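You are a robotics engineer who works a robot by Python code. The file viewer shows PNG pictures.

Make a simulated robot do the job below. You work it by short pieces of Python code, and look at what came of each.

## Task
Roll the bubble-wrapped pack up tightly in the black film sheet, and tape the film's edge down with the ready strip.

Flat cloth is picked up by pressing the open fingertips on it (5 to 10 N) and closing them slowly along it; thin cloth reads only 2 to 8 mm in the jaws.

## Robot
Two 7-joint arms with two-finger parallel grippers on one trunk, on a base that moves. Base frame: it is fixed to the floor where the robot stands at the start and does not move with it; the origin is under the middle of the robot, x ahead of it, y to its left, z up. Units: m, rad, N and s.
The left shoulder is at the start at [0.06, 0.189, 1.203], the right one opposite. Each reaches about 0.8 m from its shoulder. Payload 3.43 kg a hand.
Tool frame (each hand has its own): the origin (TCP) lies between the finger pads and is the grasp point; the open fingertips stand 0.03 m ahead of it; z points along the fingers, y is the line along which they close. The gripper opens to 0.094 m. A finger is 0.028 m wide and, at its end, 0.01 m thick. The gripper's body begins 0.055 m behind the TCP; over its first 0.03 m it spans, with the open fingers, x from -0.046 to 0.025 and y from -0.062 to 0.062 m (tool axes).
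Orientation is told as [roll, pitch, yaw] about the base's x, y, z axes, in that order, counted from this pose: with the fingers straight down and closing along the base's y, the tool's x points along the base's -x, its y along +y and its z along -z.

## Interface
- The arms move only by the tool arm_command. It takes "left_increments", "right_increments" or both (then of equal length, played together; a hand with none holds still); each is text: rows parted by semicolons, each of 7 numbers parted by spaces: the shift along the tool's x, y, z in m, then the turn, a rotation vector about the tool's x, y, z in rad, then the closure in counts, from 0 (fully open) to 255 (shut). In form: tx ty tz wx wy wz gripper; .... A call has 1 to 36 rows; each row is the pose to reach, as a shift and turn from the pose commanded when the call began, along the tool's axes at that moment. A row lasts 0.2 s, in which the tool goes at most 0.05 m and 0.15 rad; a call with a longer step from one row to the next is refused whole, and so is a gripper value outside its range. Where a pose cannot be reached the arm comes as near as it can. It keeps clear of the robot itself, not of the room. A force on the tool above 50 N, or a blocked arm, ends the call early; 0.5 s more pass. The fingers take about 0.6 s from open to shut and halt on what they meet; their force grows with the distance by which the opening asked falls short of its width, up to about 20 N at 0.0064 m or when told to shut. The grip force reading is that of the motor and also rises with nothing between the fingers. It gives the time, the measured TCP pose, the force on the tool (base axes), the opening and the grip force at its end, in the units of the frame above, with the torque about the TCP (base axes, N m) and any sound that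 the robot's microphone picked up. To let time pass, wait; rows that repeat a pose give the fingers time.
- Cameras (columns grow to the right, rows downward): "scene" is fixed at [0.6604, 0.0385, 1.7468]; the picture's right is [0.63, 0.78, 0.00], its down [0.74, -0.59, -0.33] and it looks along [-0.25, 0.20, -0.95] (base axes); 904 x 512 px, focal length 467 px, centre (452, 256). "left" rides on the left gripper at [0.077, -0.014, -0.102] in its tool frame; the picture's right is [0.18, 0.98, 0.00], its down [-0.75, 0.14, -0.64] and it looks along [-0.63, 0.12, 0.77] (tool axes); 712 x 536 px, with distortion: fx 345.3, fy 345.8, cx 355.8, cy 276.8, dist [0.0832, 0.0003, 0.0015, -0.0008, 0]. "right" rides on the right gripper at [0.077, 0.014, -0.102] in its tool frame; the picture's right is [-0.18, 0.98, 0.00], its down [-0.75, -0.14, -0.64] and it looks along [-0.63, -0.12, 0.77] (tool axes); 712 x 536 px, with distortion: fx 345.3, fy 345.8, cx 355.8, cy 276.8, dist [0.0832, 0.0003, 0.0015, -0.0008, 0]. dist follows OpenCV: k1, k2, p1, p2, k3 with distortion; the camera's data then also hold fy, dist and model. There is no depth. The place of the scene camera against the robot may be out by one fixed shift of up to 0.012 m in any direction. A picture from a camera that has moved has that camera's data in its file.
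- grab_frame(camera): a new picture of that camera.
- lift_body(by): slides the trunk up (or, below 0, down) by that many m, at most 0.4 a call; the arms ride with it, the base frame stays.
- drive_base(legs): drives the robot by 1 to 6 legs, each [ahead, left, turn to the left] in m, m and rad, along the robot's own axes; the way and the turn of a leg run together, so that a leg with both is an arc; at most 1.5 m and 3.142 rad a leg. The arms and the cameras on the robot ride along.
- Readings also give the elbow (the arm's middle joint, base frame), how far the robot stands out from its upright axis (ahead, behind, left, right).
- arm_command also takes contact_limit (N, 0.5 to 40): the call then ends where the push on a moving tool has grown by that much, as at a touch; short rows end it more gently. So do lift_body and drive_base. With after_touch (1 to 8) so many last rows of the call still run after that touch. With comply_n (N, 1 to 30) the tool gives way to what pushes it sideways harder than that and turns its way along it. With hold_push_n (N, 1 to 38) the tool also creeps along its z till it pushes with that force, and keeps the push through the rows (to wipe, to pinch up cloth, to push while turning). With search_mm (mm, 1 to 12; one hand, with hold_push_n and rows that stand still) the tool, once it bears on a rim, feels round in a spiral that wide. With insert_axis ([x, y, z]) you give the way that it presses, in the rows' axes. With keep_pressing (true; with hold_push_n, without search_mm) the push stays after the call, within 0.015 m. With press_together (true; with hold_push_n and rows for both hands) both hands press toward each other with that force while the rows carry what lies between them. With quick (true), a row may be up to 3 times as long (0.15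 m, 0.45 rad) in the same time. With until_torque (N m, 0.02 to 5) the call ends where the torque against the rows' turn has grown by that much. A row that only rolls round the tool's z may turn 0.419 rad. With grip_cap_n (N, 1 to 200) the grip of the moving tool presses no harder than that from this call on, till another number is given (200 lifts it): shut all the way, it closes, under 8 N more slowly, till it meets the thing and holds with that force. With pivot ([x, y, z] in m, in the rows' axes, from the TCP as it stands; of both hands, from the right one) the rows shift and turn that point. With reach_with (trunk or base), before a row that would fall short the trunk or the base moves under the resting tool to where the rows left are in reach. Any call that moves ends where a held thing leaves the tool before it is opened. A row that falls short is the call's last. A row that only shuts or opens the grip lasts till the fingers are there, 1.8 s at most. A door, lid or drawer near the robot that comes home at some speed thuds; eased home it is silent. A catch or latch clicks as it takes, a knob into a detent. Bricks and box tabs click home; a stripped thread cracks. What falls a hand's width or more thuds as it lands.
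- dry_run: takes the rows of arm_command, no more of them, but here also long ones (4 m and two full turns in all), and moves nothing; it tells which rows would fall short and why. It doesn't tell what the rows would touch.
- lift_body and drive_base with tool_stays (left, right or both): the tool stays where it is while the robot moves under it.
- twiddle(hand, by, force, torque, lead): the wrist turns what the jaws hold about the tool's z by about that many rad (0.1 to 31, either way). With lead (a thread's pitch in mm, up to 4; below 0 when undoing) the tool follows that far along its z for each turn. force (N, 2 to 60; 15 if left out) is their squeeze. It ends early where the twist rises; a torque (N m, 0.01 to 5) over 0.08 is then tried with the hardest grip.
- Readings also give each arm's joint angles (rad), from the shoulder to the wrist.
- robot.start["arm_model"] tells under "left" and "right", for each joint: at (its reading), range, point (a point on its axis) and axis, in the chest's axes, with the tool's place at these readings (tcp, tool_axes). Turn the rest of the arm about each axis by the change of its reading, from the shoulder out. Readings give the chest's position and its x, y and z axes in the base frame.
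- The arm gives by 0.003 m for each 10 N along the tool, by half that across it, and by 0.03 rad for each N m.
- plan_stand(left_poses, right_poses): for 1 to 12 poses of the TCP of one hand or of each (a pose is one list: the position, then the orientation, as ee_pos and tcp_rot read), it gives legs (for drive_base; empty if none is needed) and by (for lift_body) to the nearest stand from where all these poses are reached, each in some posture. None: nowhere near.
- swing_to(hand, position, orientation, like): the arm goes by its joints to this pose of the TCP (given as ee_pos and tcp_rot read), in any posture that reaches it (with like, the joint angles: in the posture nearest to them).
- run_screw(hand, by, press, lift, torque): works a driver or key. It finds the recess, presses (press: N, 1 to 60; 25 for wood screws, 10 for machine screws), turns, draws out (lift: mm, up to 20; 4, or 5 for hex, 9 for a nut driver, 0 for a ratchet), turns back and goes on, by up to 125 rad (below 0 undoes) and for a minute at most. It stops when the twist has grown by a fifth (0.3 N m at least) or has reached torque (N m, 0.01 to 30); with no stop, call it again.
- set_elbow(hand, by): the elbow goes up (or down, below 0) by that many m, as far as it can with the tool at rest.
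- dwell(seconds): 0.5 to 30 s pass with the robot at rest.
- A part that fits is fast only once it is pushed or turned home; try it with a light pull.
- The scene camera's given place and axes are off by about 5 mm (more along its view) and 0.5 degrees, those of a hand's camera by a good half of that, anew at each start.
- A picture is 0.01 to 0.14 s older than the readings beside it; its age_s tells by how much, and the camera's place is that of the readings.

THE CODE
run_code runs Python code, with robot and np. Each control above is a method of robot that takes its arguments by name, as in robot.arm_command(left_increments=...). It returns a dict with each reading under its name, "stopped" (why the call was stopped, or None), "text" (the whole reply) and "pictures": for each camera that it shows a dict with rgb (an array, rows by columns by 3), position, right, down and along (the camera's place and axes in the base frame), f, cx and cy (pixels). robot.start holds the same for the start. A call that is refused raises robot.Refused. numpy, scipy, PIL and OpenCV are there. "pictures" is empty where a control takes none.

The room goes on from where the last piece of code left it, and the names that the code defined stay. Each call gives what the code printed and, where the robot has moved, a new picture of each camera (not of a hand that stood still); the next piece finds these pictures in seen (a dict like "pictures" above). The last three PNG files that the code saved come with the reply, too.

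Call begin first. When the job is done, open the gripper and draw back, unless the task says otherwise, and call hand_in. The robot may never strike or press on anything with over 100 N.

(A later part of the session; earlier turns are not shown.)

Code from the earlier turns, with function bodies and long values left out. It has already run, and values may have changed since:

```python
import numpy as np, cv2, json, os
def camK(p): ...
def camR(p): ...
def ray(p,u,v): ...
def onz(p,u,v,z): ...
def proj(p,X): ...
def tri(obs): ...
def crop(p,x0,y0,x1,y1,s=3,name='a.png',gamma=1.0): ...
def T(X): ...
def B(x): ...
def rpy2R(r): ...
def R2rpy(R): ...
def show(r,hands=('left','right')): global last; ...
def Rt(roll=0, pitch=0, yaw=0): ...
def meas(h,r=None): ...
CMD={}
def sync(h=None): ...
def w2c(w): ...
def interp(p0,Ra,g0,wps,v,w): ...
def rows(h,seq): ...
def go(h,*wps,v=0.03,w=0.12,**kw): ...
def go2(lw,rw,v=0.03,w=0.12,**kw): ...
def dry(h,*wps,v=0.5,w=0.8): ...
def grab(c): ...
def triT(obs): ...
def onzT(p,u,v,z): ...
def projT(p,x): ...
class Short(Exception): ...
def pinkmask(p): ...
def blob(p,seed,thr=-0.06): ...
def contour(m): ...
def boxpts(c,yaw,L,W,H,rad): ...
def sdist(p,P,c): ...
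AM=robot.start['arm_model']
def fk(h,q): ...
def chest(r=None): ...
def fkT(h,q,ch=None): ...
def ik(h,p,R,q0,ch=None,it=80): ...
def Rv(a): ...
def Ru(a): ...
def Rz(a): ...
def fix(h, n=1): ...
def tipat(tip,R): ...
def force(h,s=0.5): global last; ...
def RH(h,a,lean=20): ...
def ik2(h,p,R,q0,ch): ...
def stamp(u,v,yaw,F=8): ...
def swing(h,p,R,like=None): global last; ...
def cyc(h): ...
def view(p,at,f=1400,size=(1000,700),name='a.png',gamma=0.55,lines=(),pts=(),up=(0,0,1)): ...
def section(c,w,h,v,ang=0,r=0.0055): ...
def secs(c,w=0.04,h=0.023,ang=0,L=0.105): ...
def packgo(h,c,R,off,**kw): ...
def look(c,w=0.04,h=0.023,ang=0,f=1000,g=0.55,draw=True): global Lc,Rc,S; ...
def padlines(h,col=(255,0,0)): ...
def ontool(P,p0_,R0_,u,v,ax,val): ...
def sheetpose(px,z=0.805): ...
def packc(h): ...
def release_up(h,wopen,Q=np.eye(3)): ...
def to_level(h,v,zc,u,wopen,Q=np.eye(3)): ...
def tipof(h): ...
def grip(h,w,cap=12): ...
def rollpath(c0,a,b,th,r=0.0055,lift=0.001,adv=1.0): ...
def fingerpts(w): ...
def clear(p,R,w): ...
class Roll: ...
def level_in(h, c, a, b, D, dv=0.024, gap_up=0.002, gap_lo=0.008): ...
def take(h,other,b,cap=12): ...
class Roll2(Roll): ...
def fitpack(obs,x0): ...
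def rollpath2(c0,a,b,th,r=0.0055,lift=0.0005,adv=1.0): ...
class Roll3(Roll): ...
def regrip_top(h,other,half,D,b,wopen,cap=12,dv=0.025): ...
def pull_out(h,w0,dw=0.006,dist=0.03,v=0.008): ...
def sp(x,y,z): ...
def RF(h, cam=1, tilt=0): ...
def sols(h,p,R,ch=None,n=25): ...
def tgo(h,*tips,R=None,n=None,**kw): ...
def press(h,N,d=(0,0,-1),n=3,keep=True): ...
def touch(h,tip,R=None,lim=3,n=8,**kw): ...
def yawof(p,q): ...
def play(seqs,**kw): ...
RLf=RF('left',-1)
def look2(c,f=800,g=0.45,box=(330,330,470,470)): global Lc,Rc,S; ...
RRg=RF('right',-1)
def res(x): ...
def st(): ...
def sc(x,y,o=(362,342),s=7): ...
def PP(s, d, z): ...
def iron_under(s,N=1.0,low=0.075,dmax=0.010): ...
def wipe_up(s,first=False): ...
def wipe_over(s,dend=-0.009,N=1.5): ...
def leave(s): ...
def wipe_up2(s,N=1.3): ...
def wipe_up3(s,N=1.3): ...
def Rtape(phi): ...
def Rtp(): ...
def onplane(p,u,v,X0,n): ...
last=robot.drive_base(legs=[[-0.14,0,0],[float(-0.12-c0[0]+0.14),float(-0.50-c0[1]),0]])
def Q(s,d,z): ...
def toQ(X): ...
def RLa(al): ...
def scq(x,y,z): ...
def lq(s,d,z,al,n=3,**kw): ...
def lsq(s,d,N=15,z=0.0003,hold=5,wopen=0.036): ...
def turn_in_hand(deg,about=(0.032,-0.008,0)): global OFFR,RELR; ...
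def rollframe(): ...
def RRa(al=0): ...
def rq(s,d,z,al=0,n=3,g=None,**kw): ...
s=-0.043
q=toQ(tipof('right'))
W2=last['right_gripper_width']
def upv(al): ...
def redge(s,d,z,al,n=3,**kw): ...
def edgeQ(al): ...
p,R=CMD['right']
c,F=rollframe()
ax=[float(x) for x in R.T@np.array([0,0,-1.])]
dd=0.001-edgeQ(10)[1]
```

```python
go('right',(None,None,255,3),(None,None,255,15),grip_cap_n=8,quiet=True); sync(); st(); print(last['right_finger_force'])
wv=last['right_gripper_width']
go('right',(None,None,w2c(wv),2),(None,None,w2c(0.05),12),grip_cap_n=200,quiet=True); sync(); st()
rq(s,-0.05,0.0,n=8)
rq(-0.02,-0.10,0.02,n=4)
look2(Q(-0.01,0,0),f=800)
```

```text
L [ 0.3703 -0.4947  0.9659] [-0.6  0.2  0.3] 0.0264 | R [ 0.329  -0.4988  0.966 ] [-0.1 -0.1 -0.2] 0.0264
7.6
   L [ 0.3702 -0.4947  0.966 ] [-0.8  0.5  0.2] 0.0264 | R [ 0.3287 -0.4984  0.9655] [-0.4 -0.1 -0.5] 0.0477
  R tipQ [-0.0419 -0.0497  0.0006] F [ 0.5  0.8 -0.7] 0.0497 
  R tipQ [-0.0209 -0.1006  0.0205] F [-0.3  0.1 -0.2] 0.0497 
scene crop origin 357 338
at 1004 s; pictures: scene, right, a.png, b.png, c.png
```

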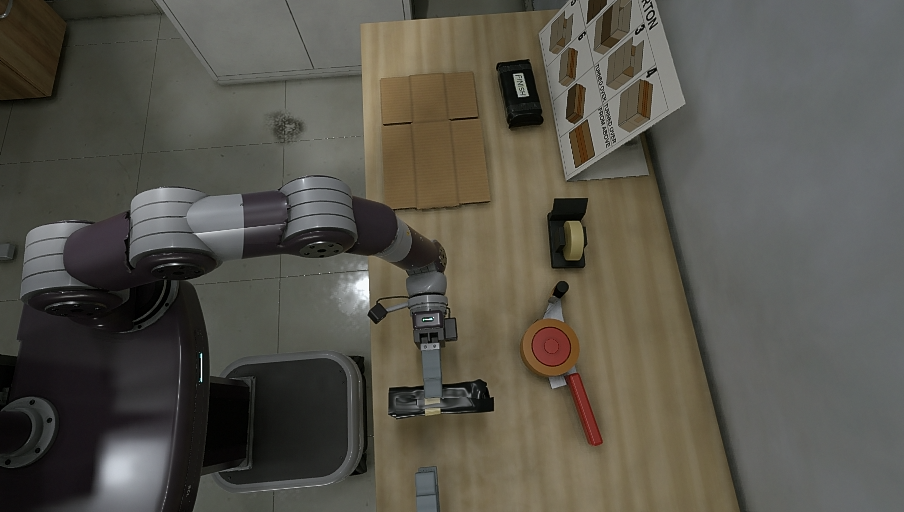

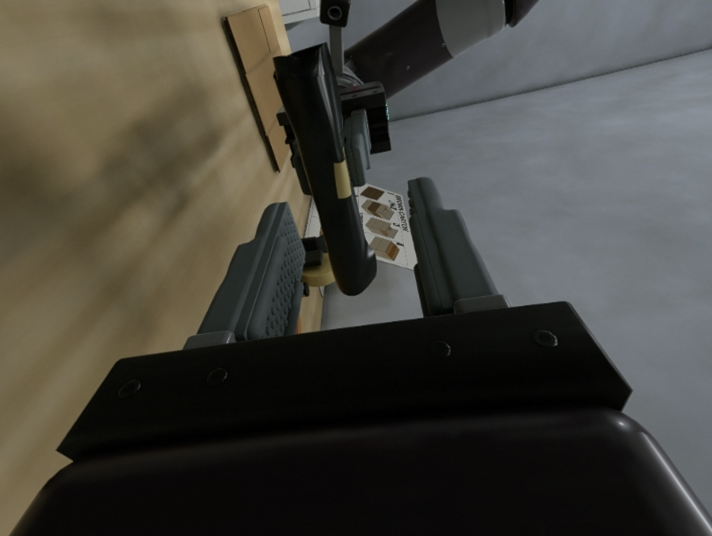

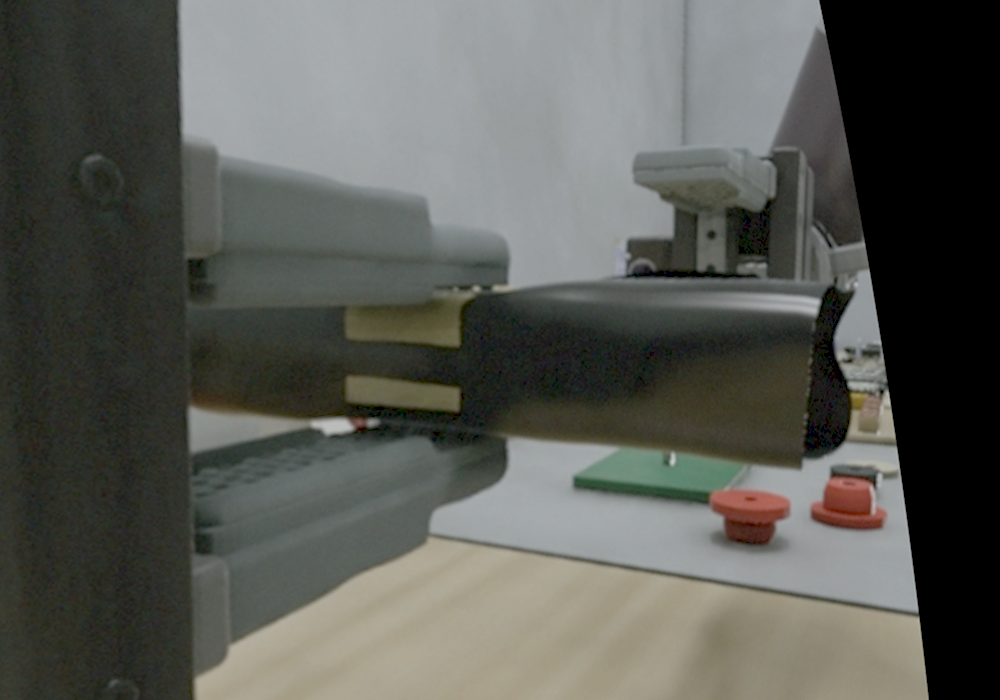

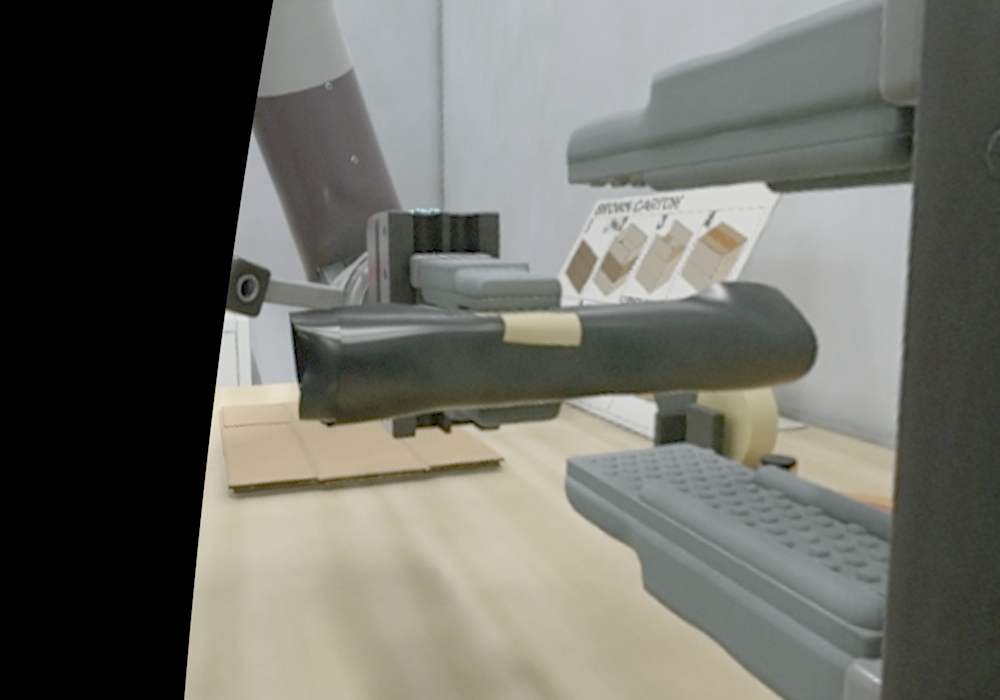

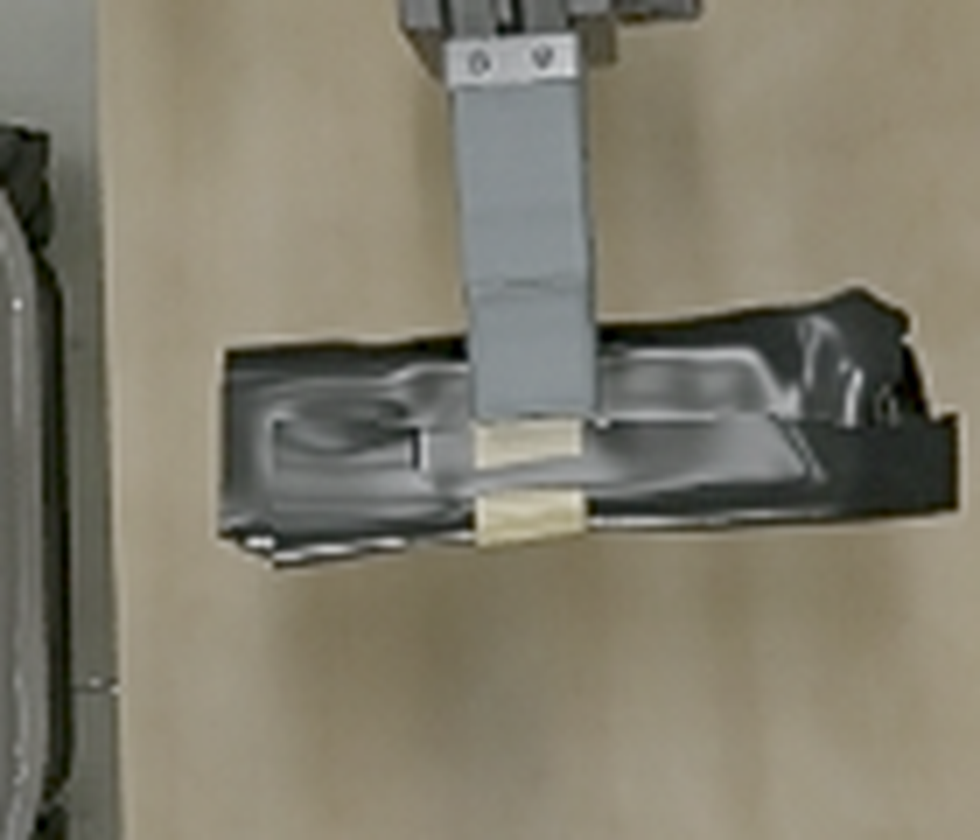

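```python
print(chest())
for name,h,tip,R in [
  ('left 35', 'left', np.array([0.37,-0.52,0.95]), Ru(35)@RLf),
  ('right 55','right',np.array([0.403,-0.52,0.945]),Ru(-55)@RRg),
  ('right 70','right',np.array([0.403,-0.56,0.90]),Ru(-70)@RRg),
  ('right 90','right',np.array([0.403,-0.56,0.807]),Ru(-90)@RRg),
  ('right 90 y+20','right',np.array([0.403,-0.56,0.807]),Rz(20)@Ru(-90)@RRg),
  ('right 90 y-20','right',np.array([0.403,-0.56,0.807]),Rz(-20)@Ru(-90)@RRg),
  ('right 90 y+45','right',np.array([0.403,-0.56,0.807]),Rz(45)@Ru(-90)@RRg),
  ('right 90 y+90','right',np.array([0.403,-0.56,0.807]),Rz(90)@Ru(-90)@RRg),
  ]:
    q,e=ik(h,tipat(tip,R),R,last[h+'_joint angles'],None)
    lo,hi=np.array(AM[h]['range']).T
    print(name,R[:,2].round(2),R[:,0].round(2),'err',round(e,4),np.round(q,2),'margin',np.minimum(q-lo,hi-q).round(2))
print(np.array(AM['right']['range']))
```

```text
(array([-0.1214, -0.4929,  1.186 ]), array([[ 1.    ,  0.0066,  0.0025],
       [-0.0066,  1.    , -0.0003],
       [-0.0025,  0.0003,  1.    ]]))
left 35 [ 0.   -0.82 -0.57] [-1.  0.  0.] err 0.0 [-0.05  0.92  0.23  1.55 -1.82 -1.    2.1 ] margin [2.21 1.24 0.68 1.02 1.05 1.   0.9 ]
right 55 [ 0.    0.57 -0.82] [-1.  0.  0.] err 0.0 [-0.07  0.84  0.27  1.37 -2.26 -0.84  2.53] margin [2.19 1.15 0.73 1.19 0.6  1.17 0.47]
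right 70 [ 0.    0.34 -0.94] [-1.  0.  0.] err 0.0 [-0.1   0.9   0.24  1.38 -2.57 -0.68  2.77] margin [2.15 1.21 0.69 1.19 0.3  1.33 0.23]
right 90 [ 0.  0. -1.] [-1.  0.  0.] err 0.0334 [-0.2   1.42 -0.41  1.69 -2.8  -0.39  2.97] margin [2.05 1.29 0.04 0.87 0.06 1.35 0.03]
right 90 y+20 [-0.  0. -1.] [-0.94 -0.34  0.  ] err 0.0293 [-0.21  1.41 -0.39  1.67 -2.83 -0.41  2.72] margin [2.04 1.3  0.07 0.9  0.03 1.37 0.29]
right 90 y-20 [ 0.  0. -1.] [-0.94  0.34  0.  ] err 0.0494 [-0.2   1.39 -0.42  1.85 -2.44 -0.2   2.97] margin [2.05 1.32 0.03 0.71 0.43 1.16 0.03]
right 90 y+45 [-0.  0. -1.] [-0.71 -0.71  0.  ] err 0.0293 [-0.21  1.23 -0.04  1.49 -2.83 -0.41  2.28] margin [2.04 1.47 0.42 1.07 0.03 1.37 0.72]
right 90 y+90 [-0.  0. -1.] [-0. -1.  0.] err 0.0293 [-0.21  1.24 -0.05  1.5  -2.83 -0.41  1.49] margin [2.04 1.47 0.4  1.06 0.03 1.37 1.51]
[[-2.2515  2.2515]
 [-0.3142  2.7053]
 [-0.4538  1.6581]
 [ 0.0349  2.5656]
 [-2.8623  2.8623]
 [-2.0071  0.9599]
 [-3.002   3.002 ]]
at 1004 s; pictures: none, as the robot has not moved
```

```python
lo,hi=np.array(AM['right']['range']).T
def chk(name,tip,R,q0=None,h='right'):
    lo,hi=np.array(AM[h]['range']).T
    q,e=ik(h,tipat(tip,R),R,last[h+'_joint angles'] if q0 is None else q0,None)
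    print(name,R[:,2].round(2),'err',round(e,4),np.round(q,2),'margin',np.minimum(q-lo,hi-q).min().round(2)); return q
Rd=Ru(-90)@RRg
print(Rv(20)@Rd)
for lean in (15,20,25):
    Rl=Rv(lean)@Rd
    if Rl[0,2]<0: Rl=Rv(-lean)@Rd
    q0=chk(f'handover lean{lean}',np.array([0.335,-0.52,0.945]),Ru(35)@Rl)
    for yaw in (0,30,45,60,90):
        chk(f'  lean{lean} yaw{yaw}',np.array([0.37,-0.58,0.807]),Rz(yaw)@Rl,q0)
print('flipped')
q0=chk('h55',np.array([0.403,-0.52,0.945]),Ru(-55)@RRg,np.array([-0.07,0.84,0.27,1.37,0.88,0.84,-0.61]))
q0=chk('h65',np.array([0.403,-0.52,0.945]),Ru(-65)@RRg,q0)
chk('90',np.array([0.403,-0.56,0.807]),Rd,q0)
```

```text
[[-0.9397  0.     -0.342 ]
 [ 0.      1.      0.    ]
 [ 0.342   0.     -0.9397]]
handover lean15 [ 0.26  0.55 -0.79] err 0.0001 [-0.1   0.45  0.61  1.77 -1.47 -0.56  1.74] margin 0.76
  lean15 yaw0 [ 0.26  0.   -0.97] err 0.0002 [-0.27  0.86  0.51  1.5  -1.42  0.07  1.67] margin 0.89
  lean15 yaw30 [ 0.22  0.13 -0.97] err 0.0 [-0.19  0.86  0.53  1.49 -1.84 -0.09  1.52] margin 0.98
  lean15 yaw45 [ 0.18  0.18 -0.97] err 0.0 [-0.16  0.88  0.51  1.46 -2.05 -0.17  1.44] margin 0.81
  lean15 yaw60 [ 0.13  0.22 -0.97] err 0.0001 [-0.13  0.9   0.48  1.43 -2.24 -0.27  1.35] margin 0.62
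  lean15 yaw90 [-0.    0.26 -0.97] err 0.0 [-0.1   0.97  0.44  1.3  -2.54 -0.47  1.12] margin 0.32
handover lean20 [ 0.34  0.54 -0.77] err 0.0 [-0.12  0.38  0.7   1.79 -1.22 -0.56  1.52] margin 0.7
  lean20 yaw0 [ 0.34  0.   -0.94] err 0.0 [-0.29  0.52  1.24  0.98 -0.89  0.12  1.15] margin 0.42
  lean20 yaw30 [ 0.3   0.17 -0.94] err 0.0 [-0.18  0.67  0.89  1.28 -1.31 -0.12  0.98] margin 0.76
  lean20 yaw45 [ 0.24  0.24 -0.94] err 0.0002 [-0.13  0.76  0.73  1.36 -1.61 -0.21  0.98] margin 0.92
  lean20 yaw60 [ 0.17  0.3  -0.94] err 0.0 [-0.09  0.85  0.61  1.38 -1.91 -0.3   0.99] margin 0.95
  lean20 yaw90 [-0.    0.34 -0.94] err 0.0001 [-0.06  0.97  0.47  1.28 -2.39 -0.52  0.95] margin 0.47
handover lean25 [ 0.42  0.52 -0.74] err 0.0 [-0.14  0.33  0.79  1.8  -0.98 -0.59  1.31] margin 0.64
  lean25 yaw0 [ 0.42  0.   -0.91] err 0.0001 [-0.3   0.36  1.63  0.63 -0.91  0.16  1.18] margin 0.03
  lean25 yaw30 [ 0.37  0.21 -0.91] err 0.0001 [-0.16  0.59  1.07  1.2  -0.89 -0.2   0.54] margin 0.59
  lean25 yaw45 [ 0.3   0.3  -0.91] err 0.0 [-0.09  0.71  0.87  1.31 -1.3  -0.29  0.64] margin 0.79
  lean25 yaw60 [ 0.21  0.37 -0.91] err 0.0 [-0.05  0.81  0.7   1.34 -1.68 -0.37  0.73] margin 0.96
  lean25 yaw90 [-0.    0.42 -0.91] err 0.0 [-0.01  0.99  0.5   1.24 -2.28 -0.59  0.81] margin 0.58
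flipped
h55 [ 0.    0.57 -0.82] err 0.0 [-0.07  0.84  0.27  1.37  0.88  0.84 -0.61] margin 0.12
h65 [ 0.    0.42 -0.91] err 0.0 [-0.14  0.82  0.23  1.39  0.66  0.75 -0.37] margin 0.21
90 [ 0.  0. -1.] err 0.0 [-0.26  1.16  0.18  1.23 -0.    0.57  0.26] margin 0.39
at 1004 s; pictures: none, as the robot has not moved
```

```python
Rl=Rv(-15)@Rd
if Rl[0,2]<0: Rl=Rv(15)@Rd
print(Rl.round(3))
sync()
Rh=Ru(35)@Rl
# right: back and up, then to the approach orientation
go('right',(tipat([0.37,-0.64,1.02],Ru(-20)@RRg),Ru(-20)@RRg,w2c(0.062)),quiet=True); sync(); st()
go('right',(tipat([0.39,-0.60,1.05],Rh),Rh,None),w=0.08,quiet=True); sync(); st()
RL35=Ru(35)@RLf
go('left',(tipat([0.37,-0.51,0.955],RL35),RL35,None),v=0.01,w=0.06,quiet=True); sync(); st()
c,F=rollframe(); print(c,F.round(3))
RRh=lambda: rollframe()[1]@Rl
def rh(s,d,z,n=3,g=None,**kw):
    R=RRh(); go('right',(tipat(Q(s,d,z),R),R,g,n),quiet=True,**kw); sync(); print('  R tipQ',toQ(tipof('right')),'F',T(last['right_wrist_force']).round(1),last['right_gripper_width'],'STOP' if last['stopped'] else '')
rh(0.030,0,0.055,n=8,contact_limit=5)
look2(Q(0.02,0,0),f=700)
```

```text
[[-0.966 -0.     0.259]
 [ 0.     1.     0.   ]
 [-0.259  0.    -0.966]]
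   L [ 0.3701 -0.4951  0.966 ] [-0.3 -0.4 -0.7] 0.0264 | R [ 0.3713 -0.6386  1.0187] [ 0.3 -0.1  0.6] 0.0616
   L [ 0.3703 -0.4949  0.9659] [-0.2  0.3 -0.4] 0.0264 | R [ 0.3887 -0.6007  1.0498] [-0.9  0.2  0.3] 0.0616
   L [ 0.3694 -0.5117  0.956 ] [-0.4  0.1 -0.9] 0.0264 | R [ 0.3885 -0.601   1.0497] [-0.7 -0.   0.8] 0.0616
[ 0.3705 -0.5141  0.9543] [[ 1.    -0.005  0.001]
 [ 0.004  0.819 -0.574]
 [ 0.002  0.574  0.819]]
  R tipQ [ 0.0313 -0.0008  0.0555] F [ 0.4 -0.4 -0.1] 0.0616 
scene crop origin 376 347
at 1015 s; pictures: scene, right, left, a.png, b.png, c.png
```

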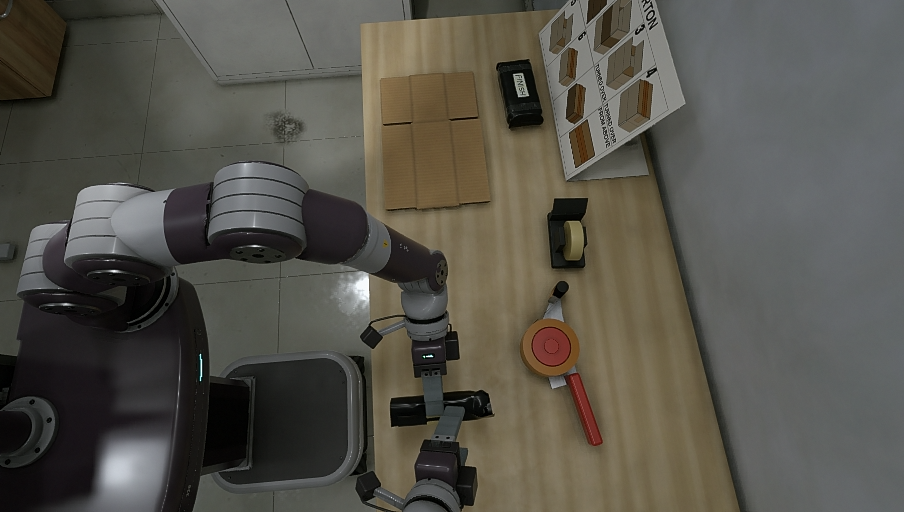

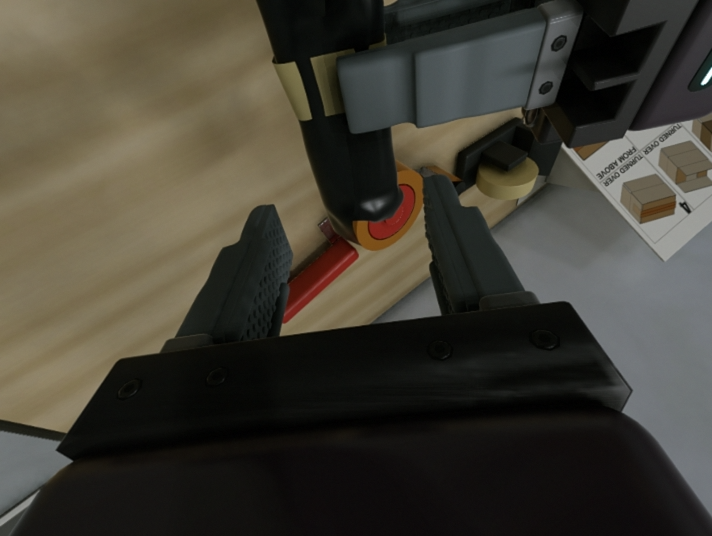

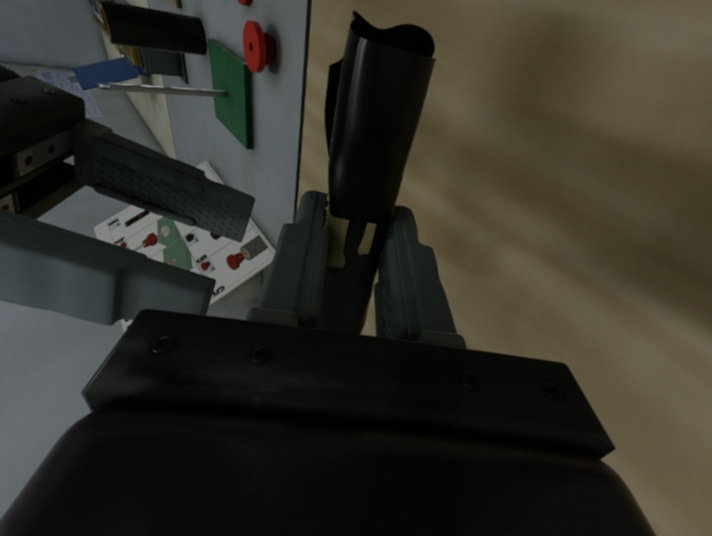

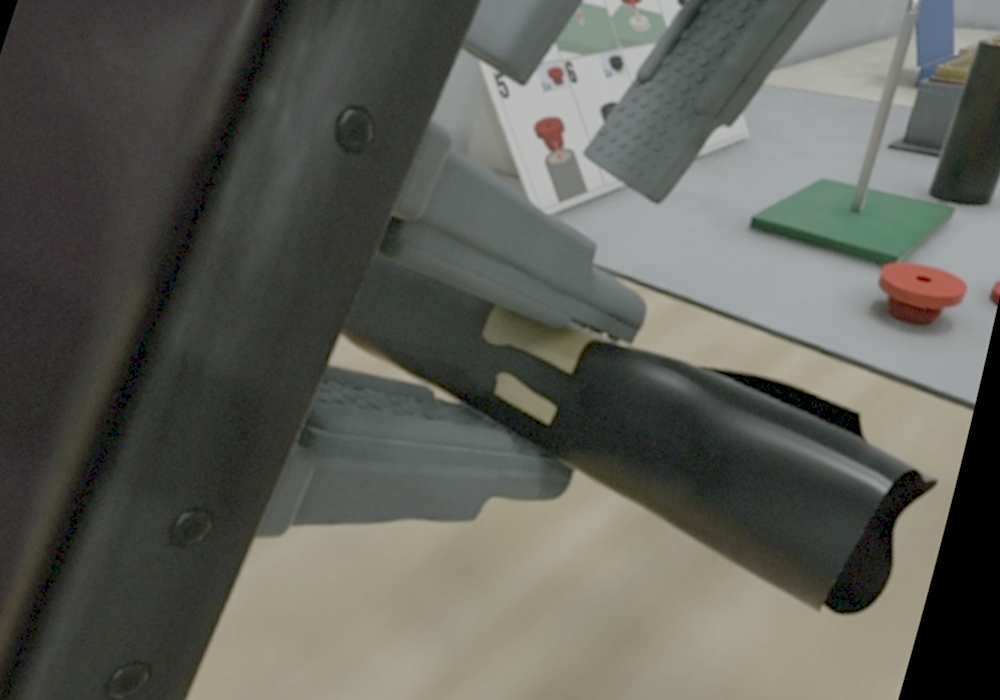

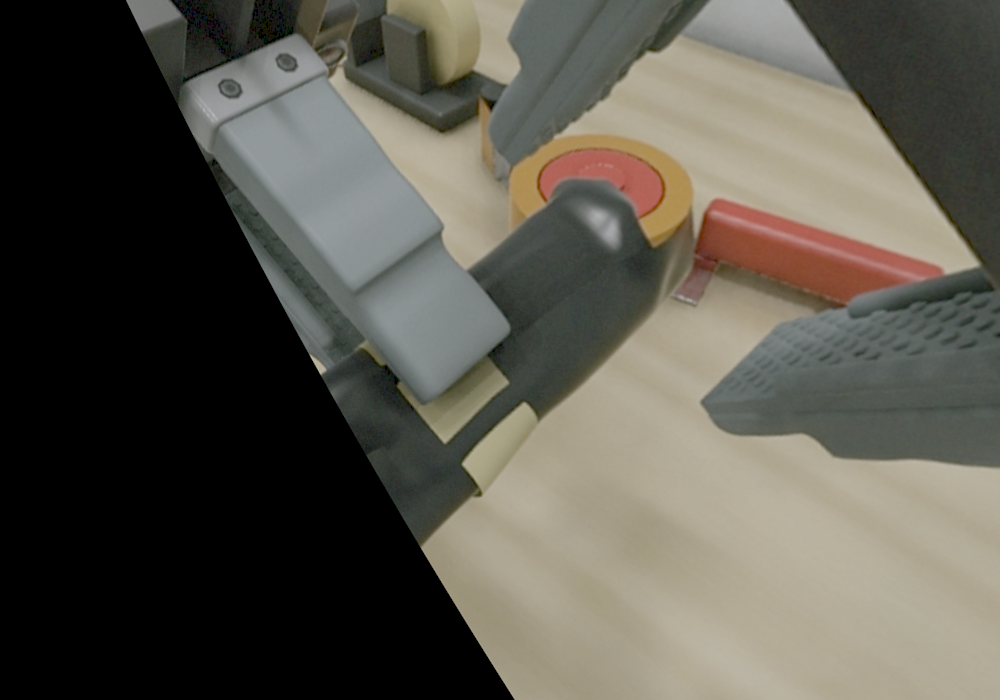

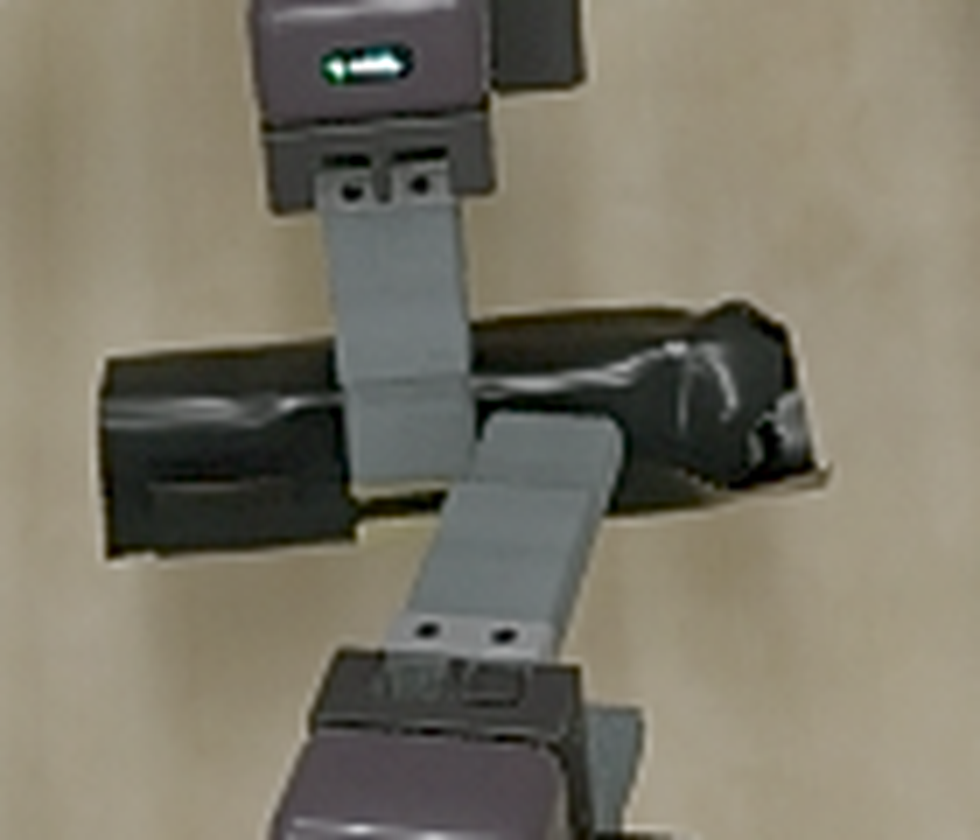

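```python
fix('right')
rh(0.037,0,0.025,n=8,contact_limit=3)
rh(0.044,0,-0.004,n=10,contact_limit=3)
look2(Q(0.02,0,0),f=700)
```

```text
R tipQ [0.0375 0.0018 0.0259] F [ 0.4 -0.4 -0.2] 0.0616 
  R tipQ [ 0.0424 -0.0017 -0.0044] F [ 1.  -0.5  0.7] 0.0616 
scene crop origin 376 347
at 1020 s; pictures: scene, right, a.png, b.png, c.png
```

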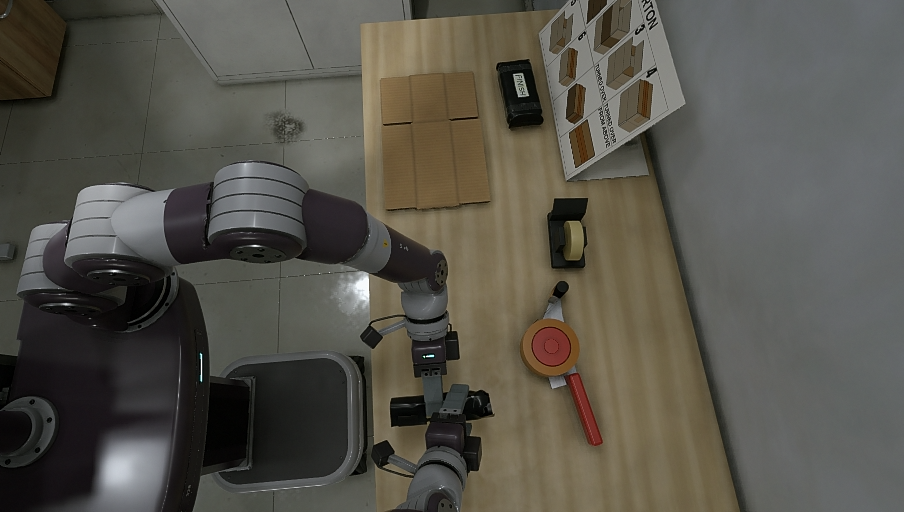

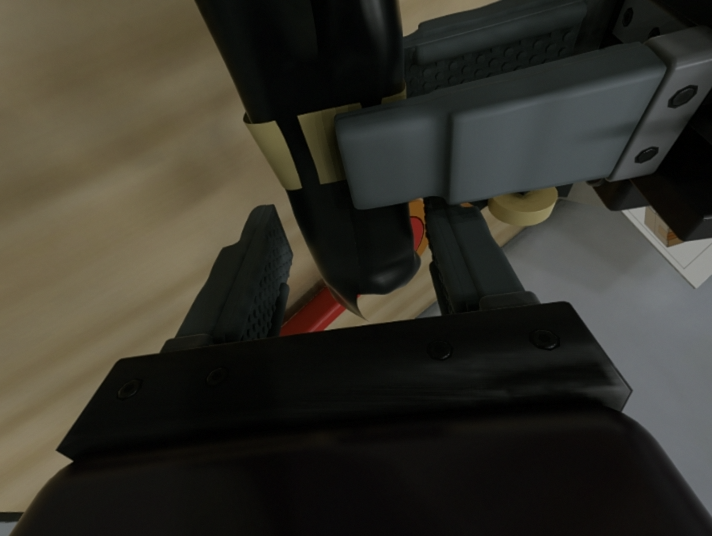

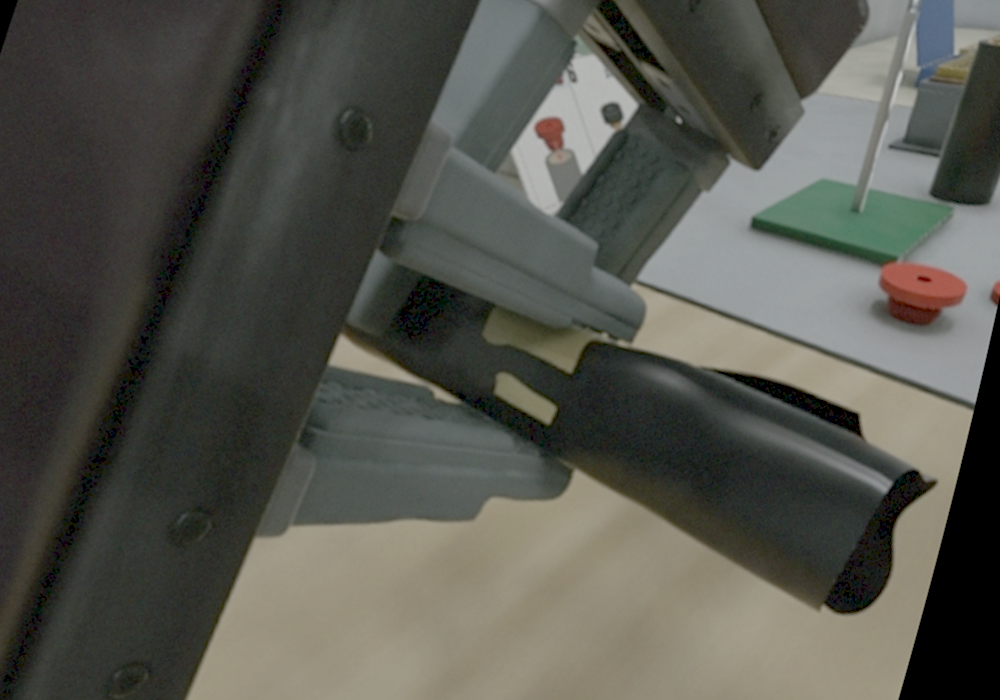

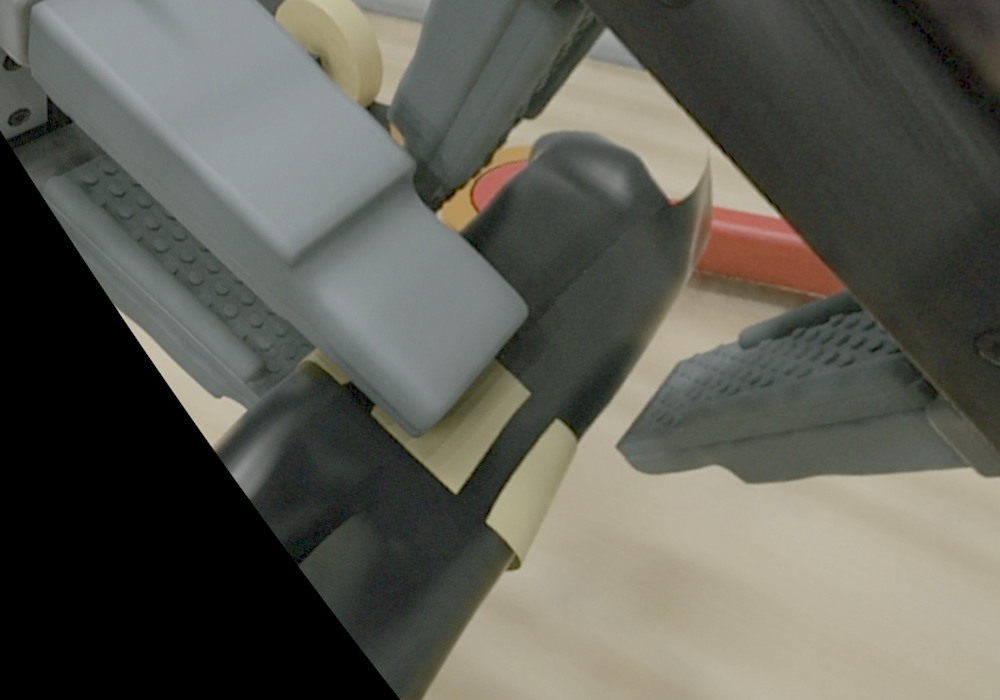

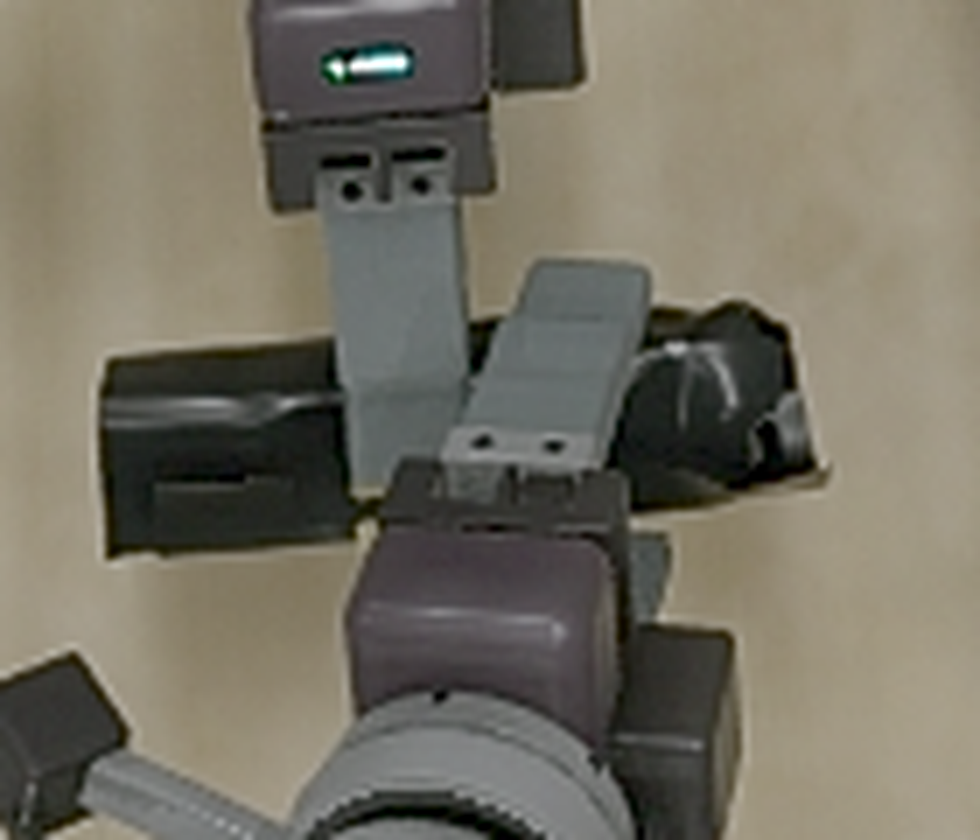

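```python
rh(0.043,0.0,-0.005,n=3,contact_limit=3)
go('right',(None,None,w2c(0.050),4),(None,None,w2c(0.046),4),quiet=True,grip_cap_n=14); sync(); st()
go('right',(None,None,255,3),(None,None,255,6),quiet=True,grip_cap_n=14); sync(); st(); print(last['right_finger_force'],toQ(tipof('right')))
r=robot.dwell(seconds=1.0); print(r['left_wrist_force'],r['right_wrist_force'],r['right_gripper_width'],r['right_finger_force'])
look2(Q(0.02,0,0),f=700)
```

```text
R tipQ [ 0.0453 -0.0002 -0.0043] F [-0.6  1.   0.7] 0.0616 
   L [ 0.3695 -0.5113  0.9557] [-0.1  0.4 -1.5] 0.0264 | R [ 0.4159 -0.5109  0.9502] [-1.1  0.1 -0.3] 0.0444
   L [ 0.3693 -0.5103  0.9548] [-3.1  1.  -3.1] 0.0264 | R [ 0.4145 -0.5101  0.9503] [ 1.3 -0.9  3. ] 0.0424
11.7 [ 0.044   0.0005 -0.0037]
[-1.0, -1.4, -3.3] [1.7, 0.6, 2.3] 0.0424 11.8
scene crop origin 376 346
at 1026 s; pictures: scene, right, a.png, b.png, c.png
```

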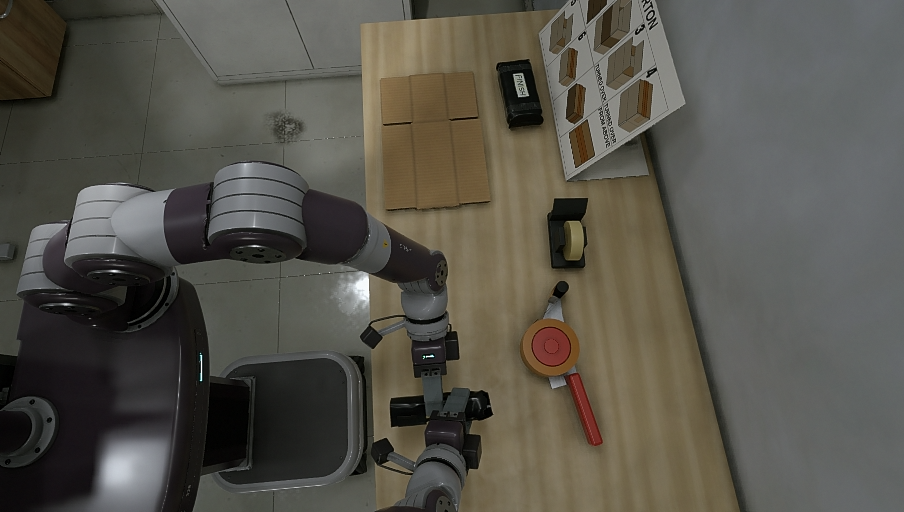

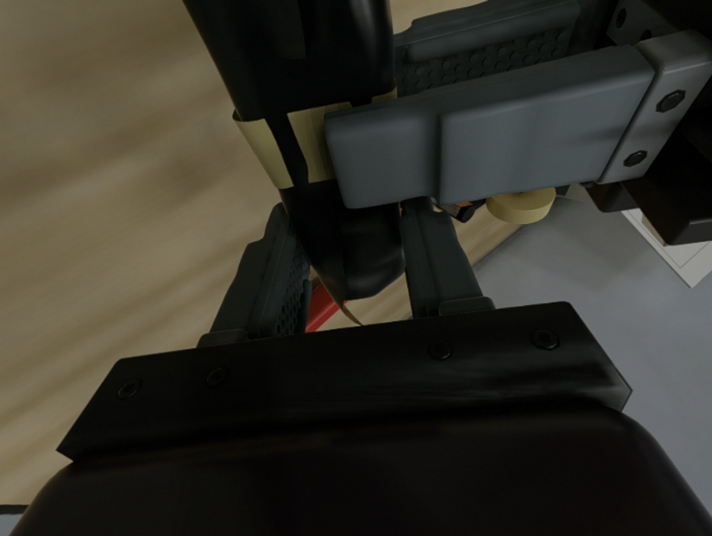

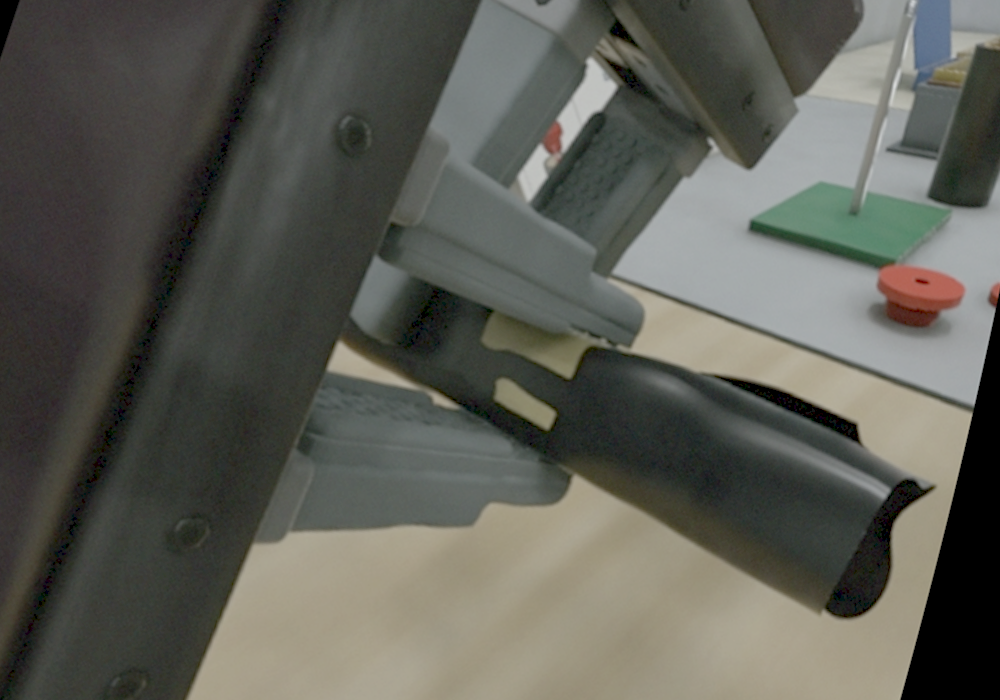

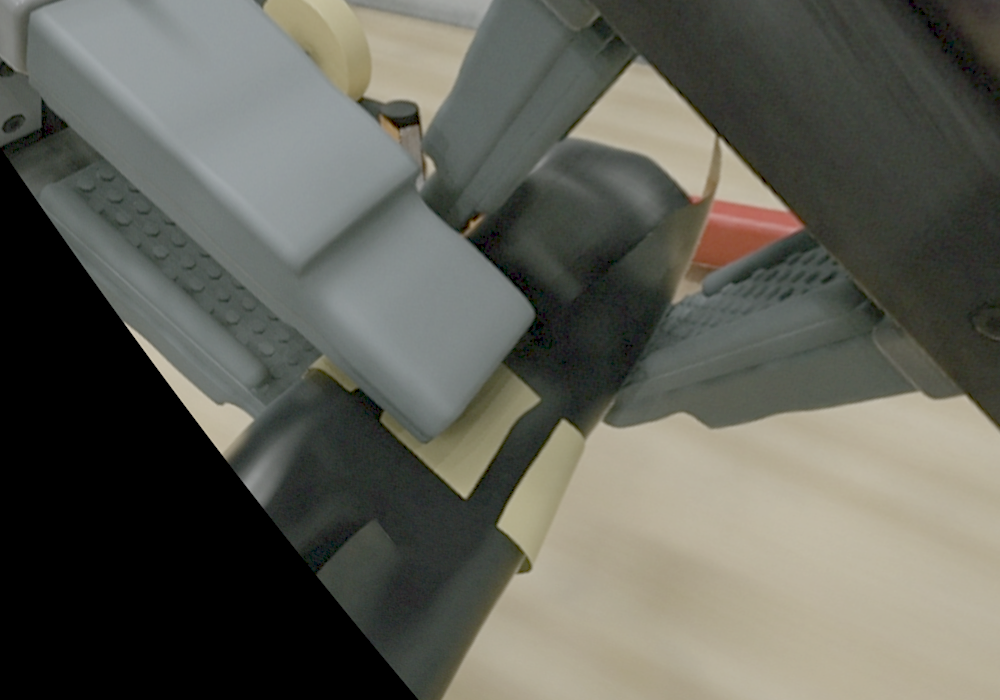

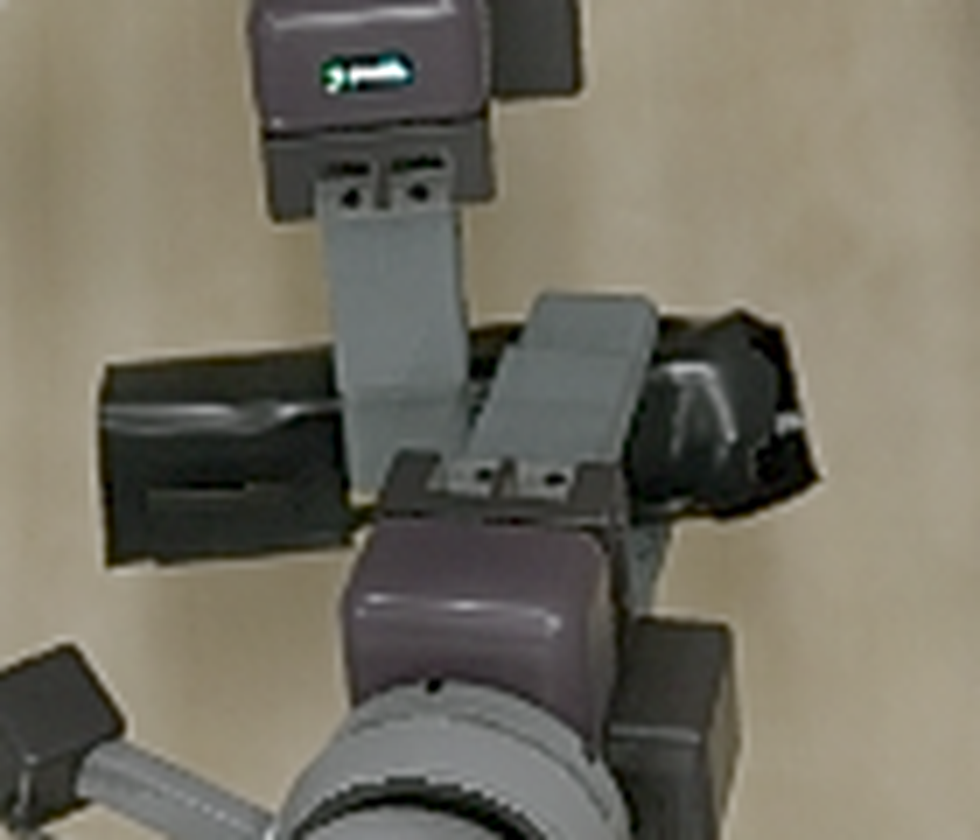

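```python
c0,F0=rollframe()
go('left',(None,None,w2c(0.024),2),(None,None,w2c(0.038),10),quiet=True); sync(); st()
p,R=meas('right'); OFFR=R.T@(c0-p); RELR=R.T@F0; HOLD='right'
r=robot.dwell(seconds=1.5); print(r['left_wrist_force'],r['right_wrist_force'],r['right_moment'],r['right_gripper_width'],r['right_finger_force'])
look2(Q(0.02,0,0),f=700)
```

```text
L [ 0.3701 -0.5094  0.955 ] [-0.3  0.6 -0.5] 0.0366 | R [ 0.4142 -0.5104  0.9503] [-0.6 -0.   0.4] 0.0424
[-0.3, 0.4, 0.6] [0.6, 0.0, -0.1] [0.02, -0.05, 0.02] 0.0424 11.6
scene crop origin 376 346
at 1031 s; pictures: scene, left, a.png, b.png, c.png
```

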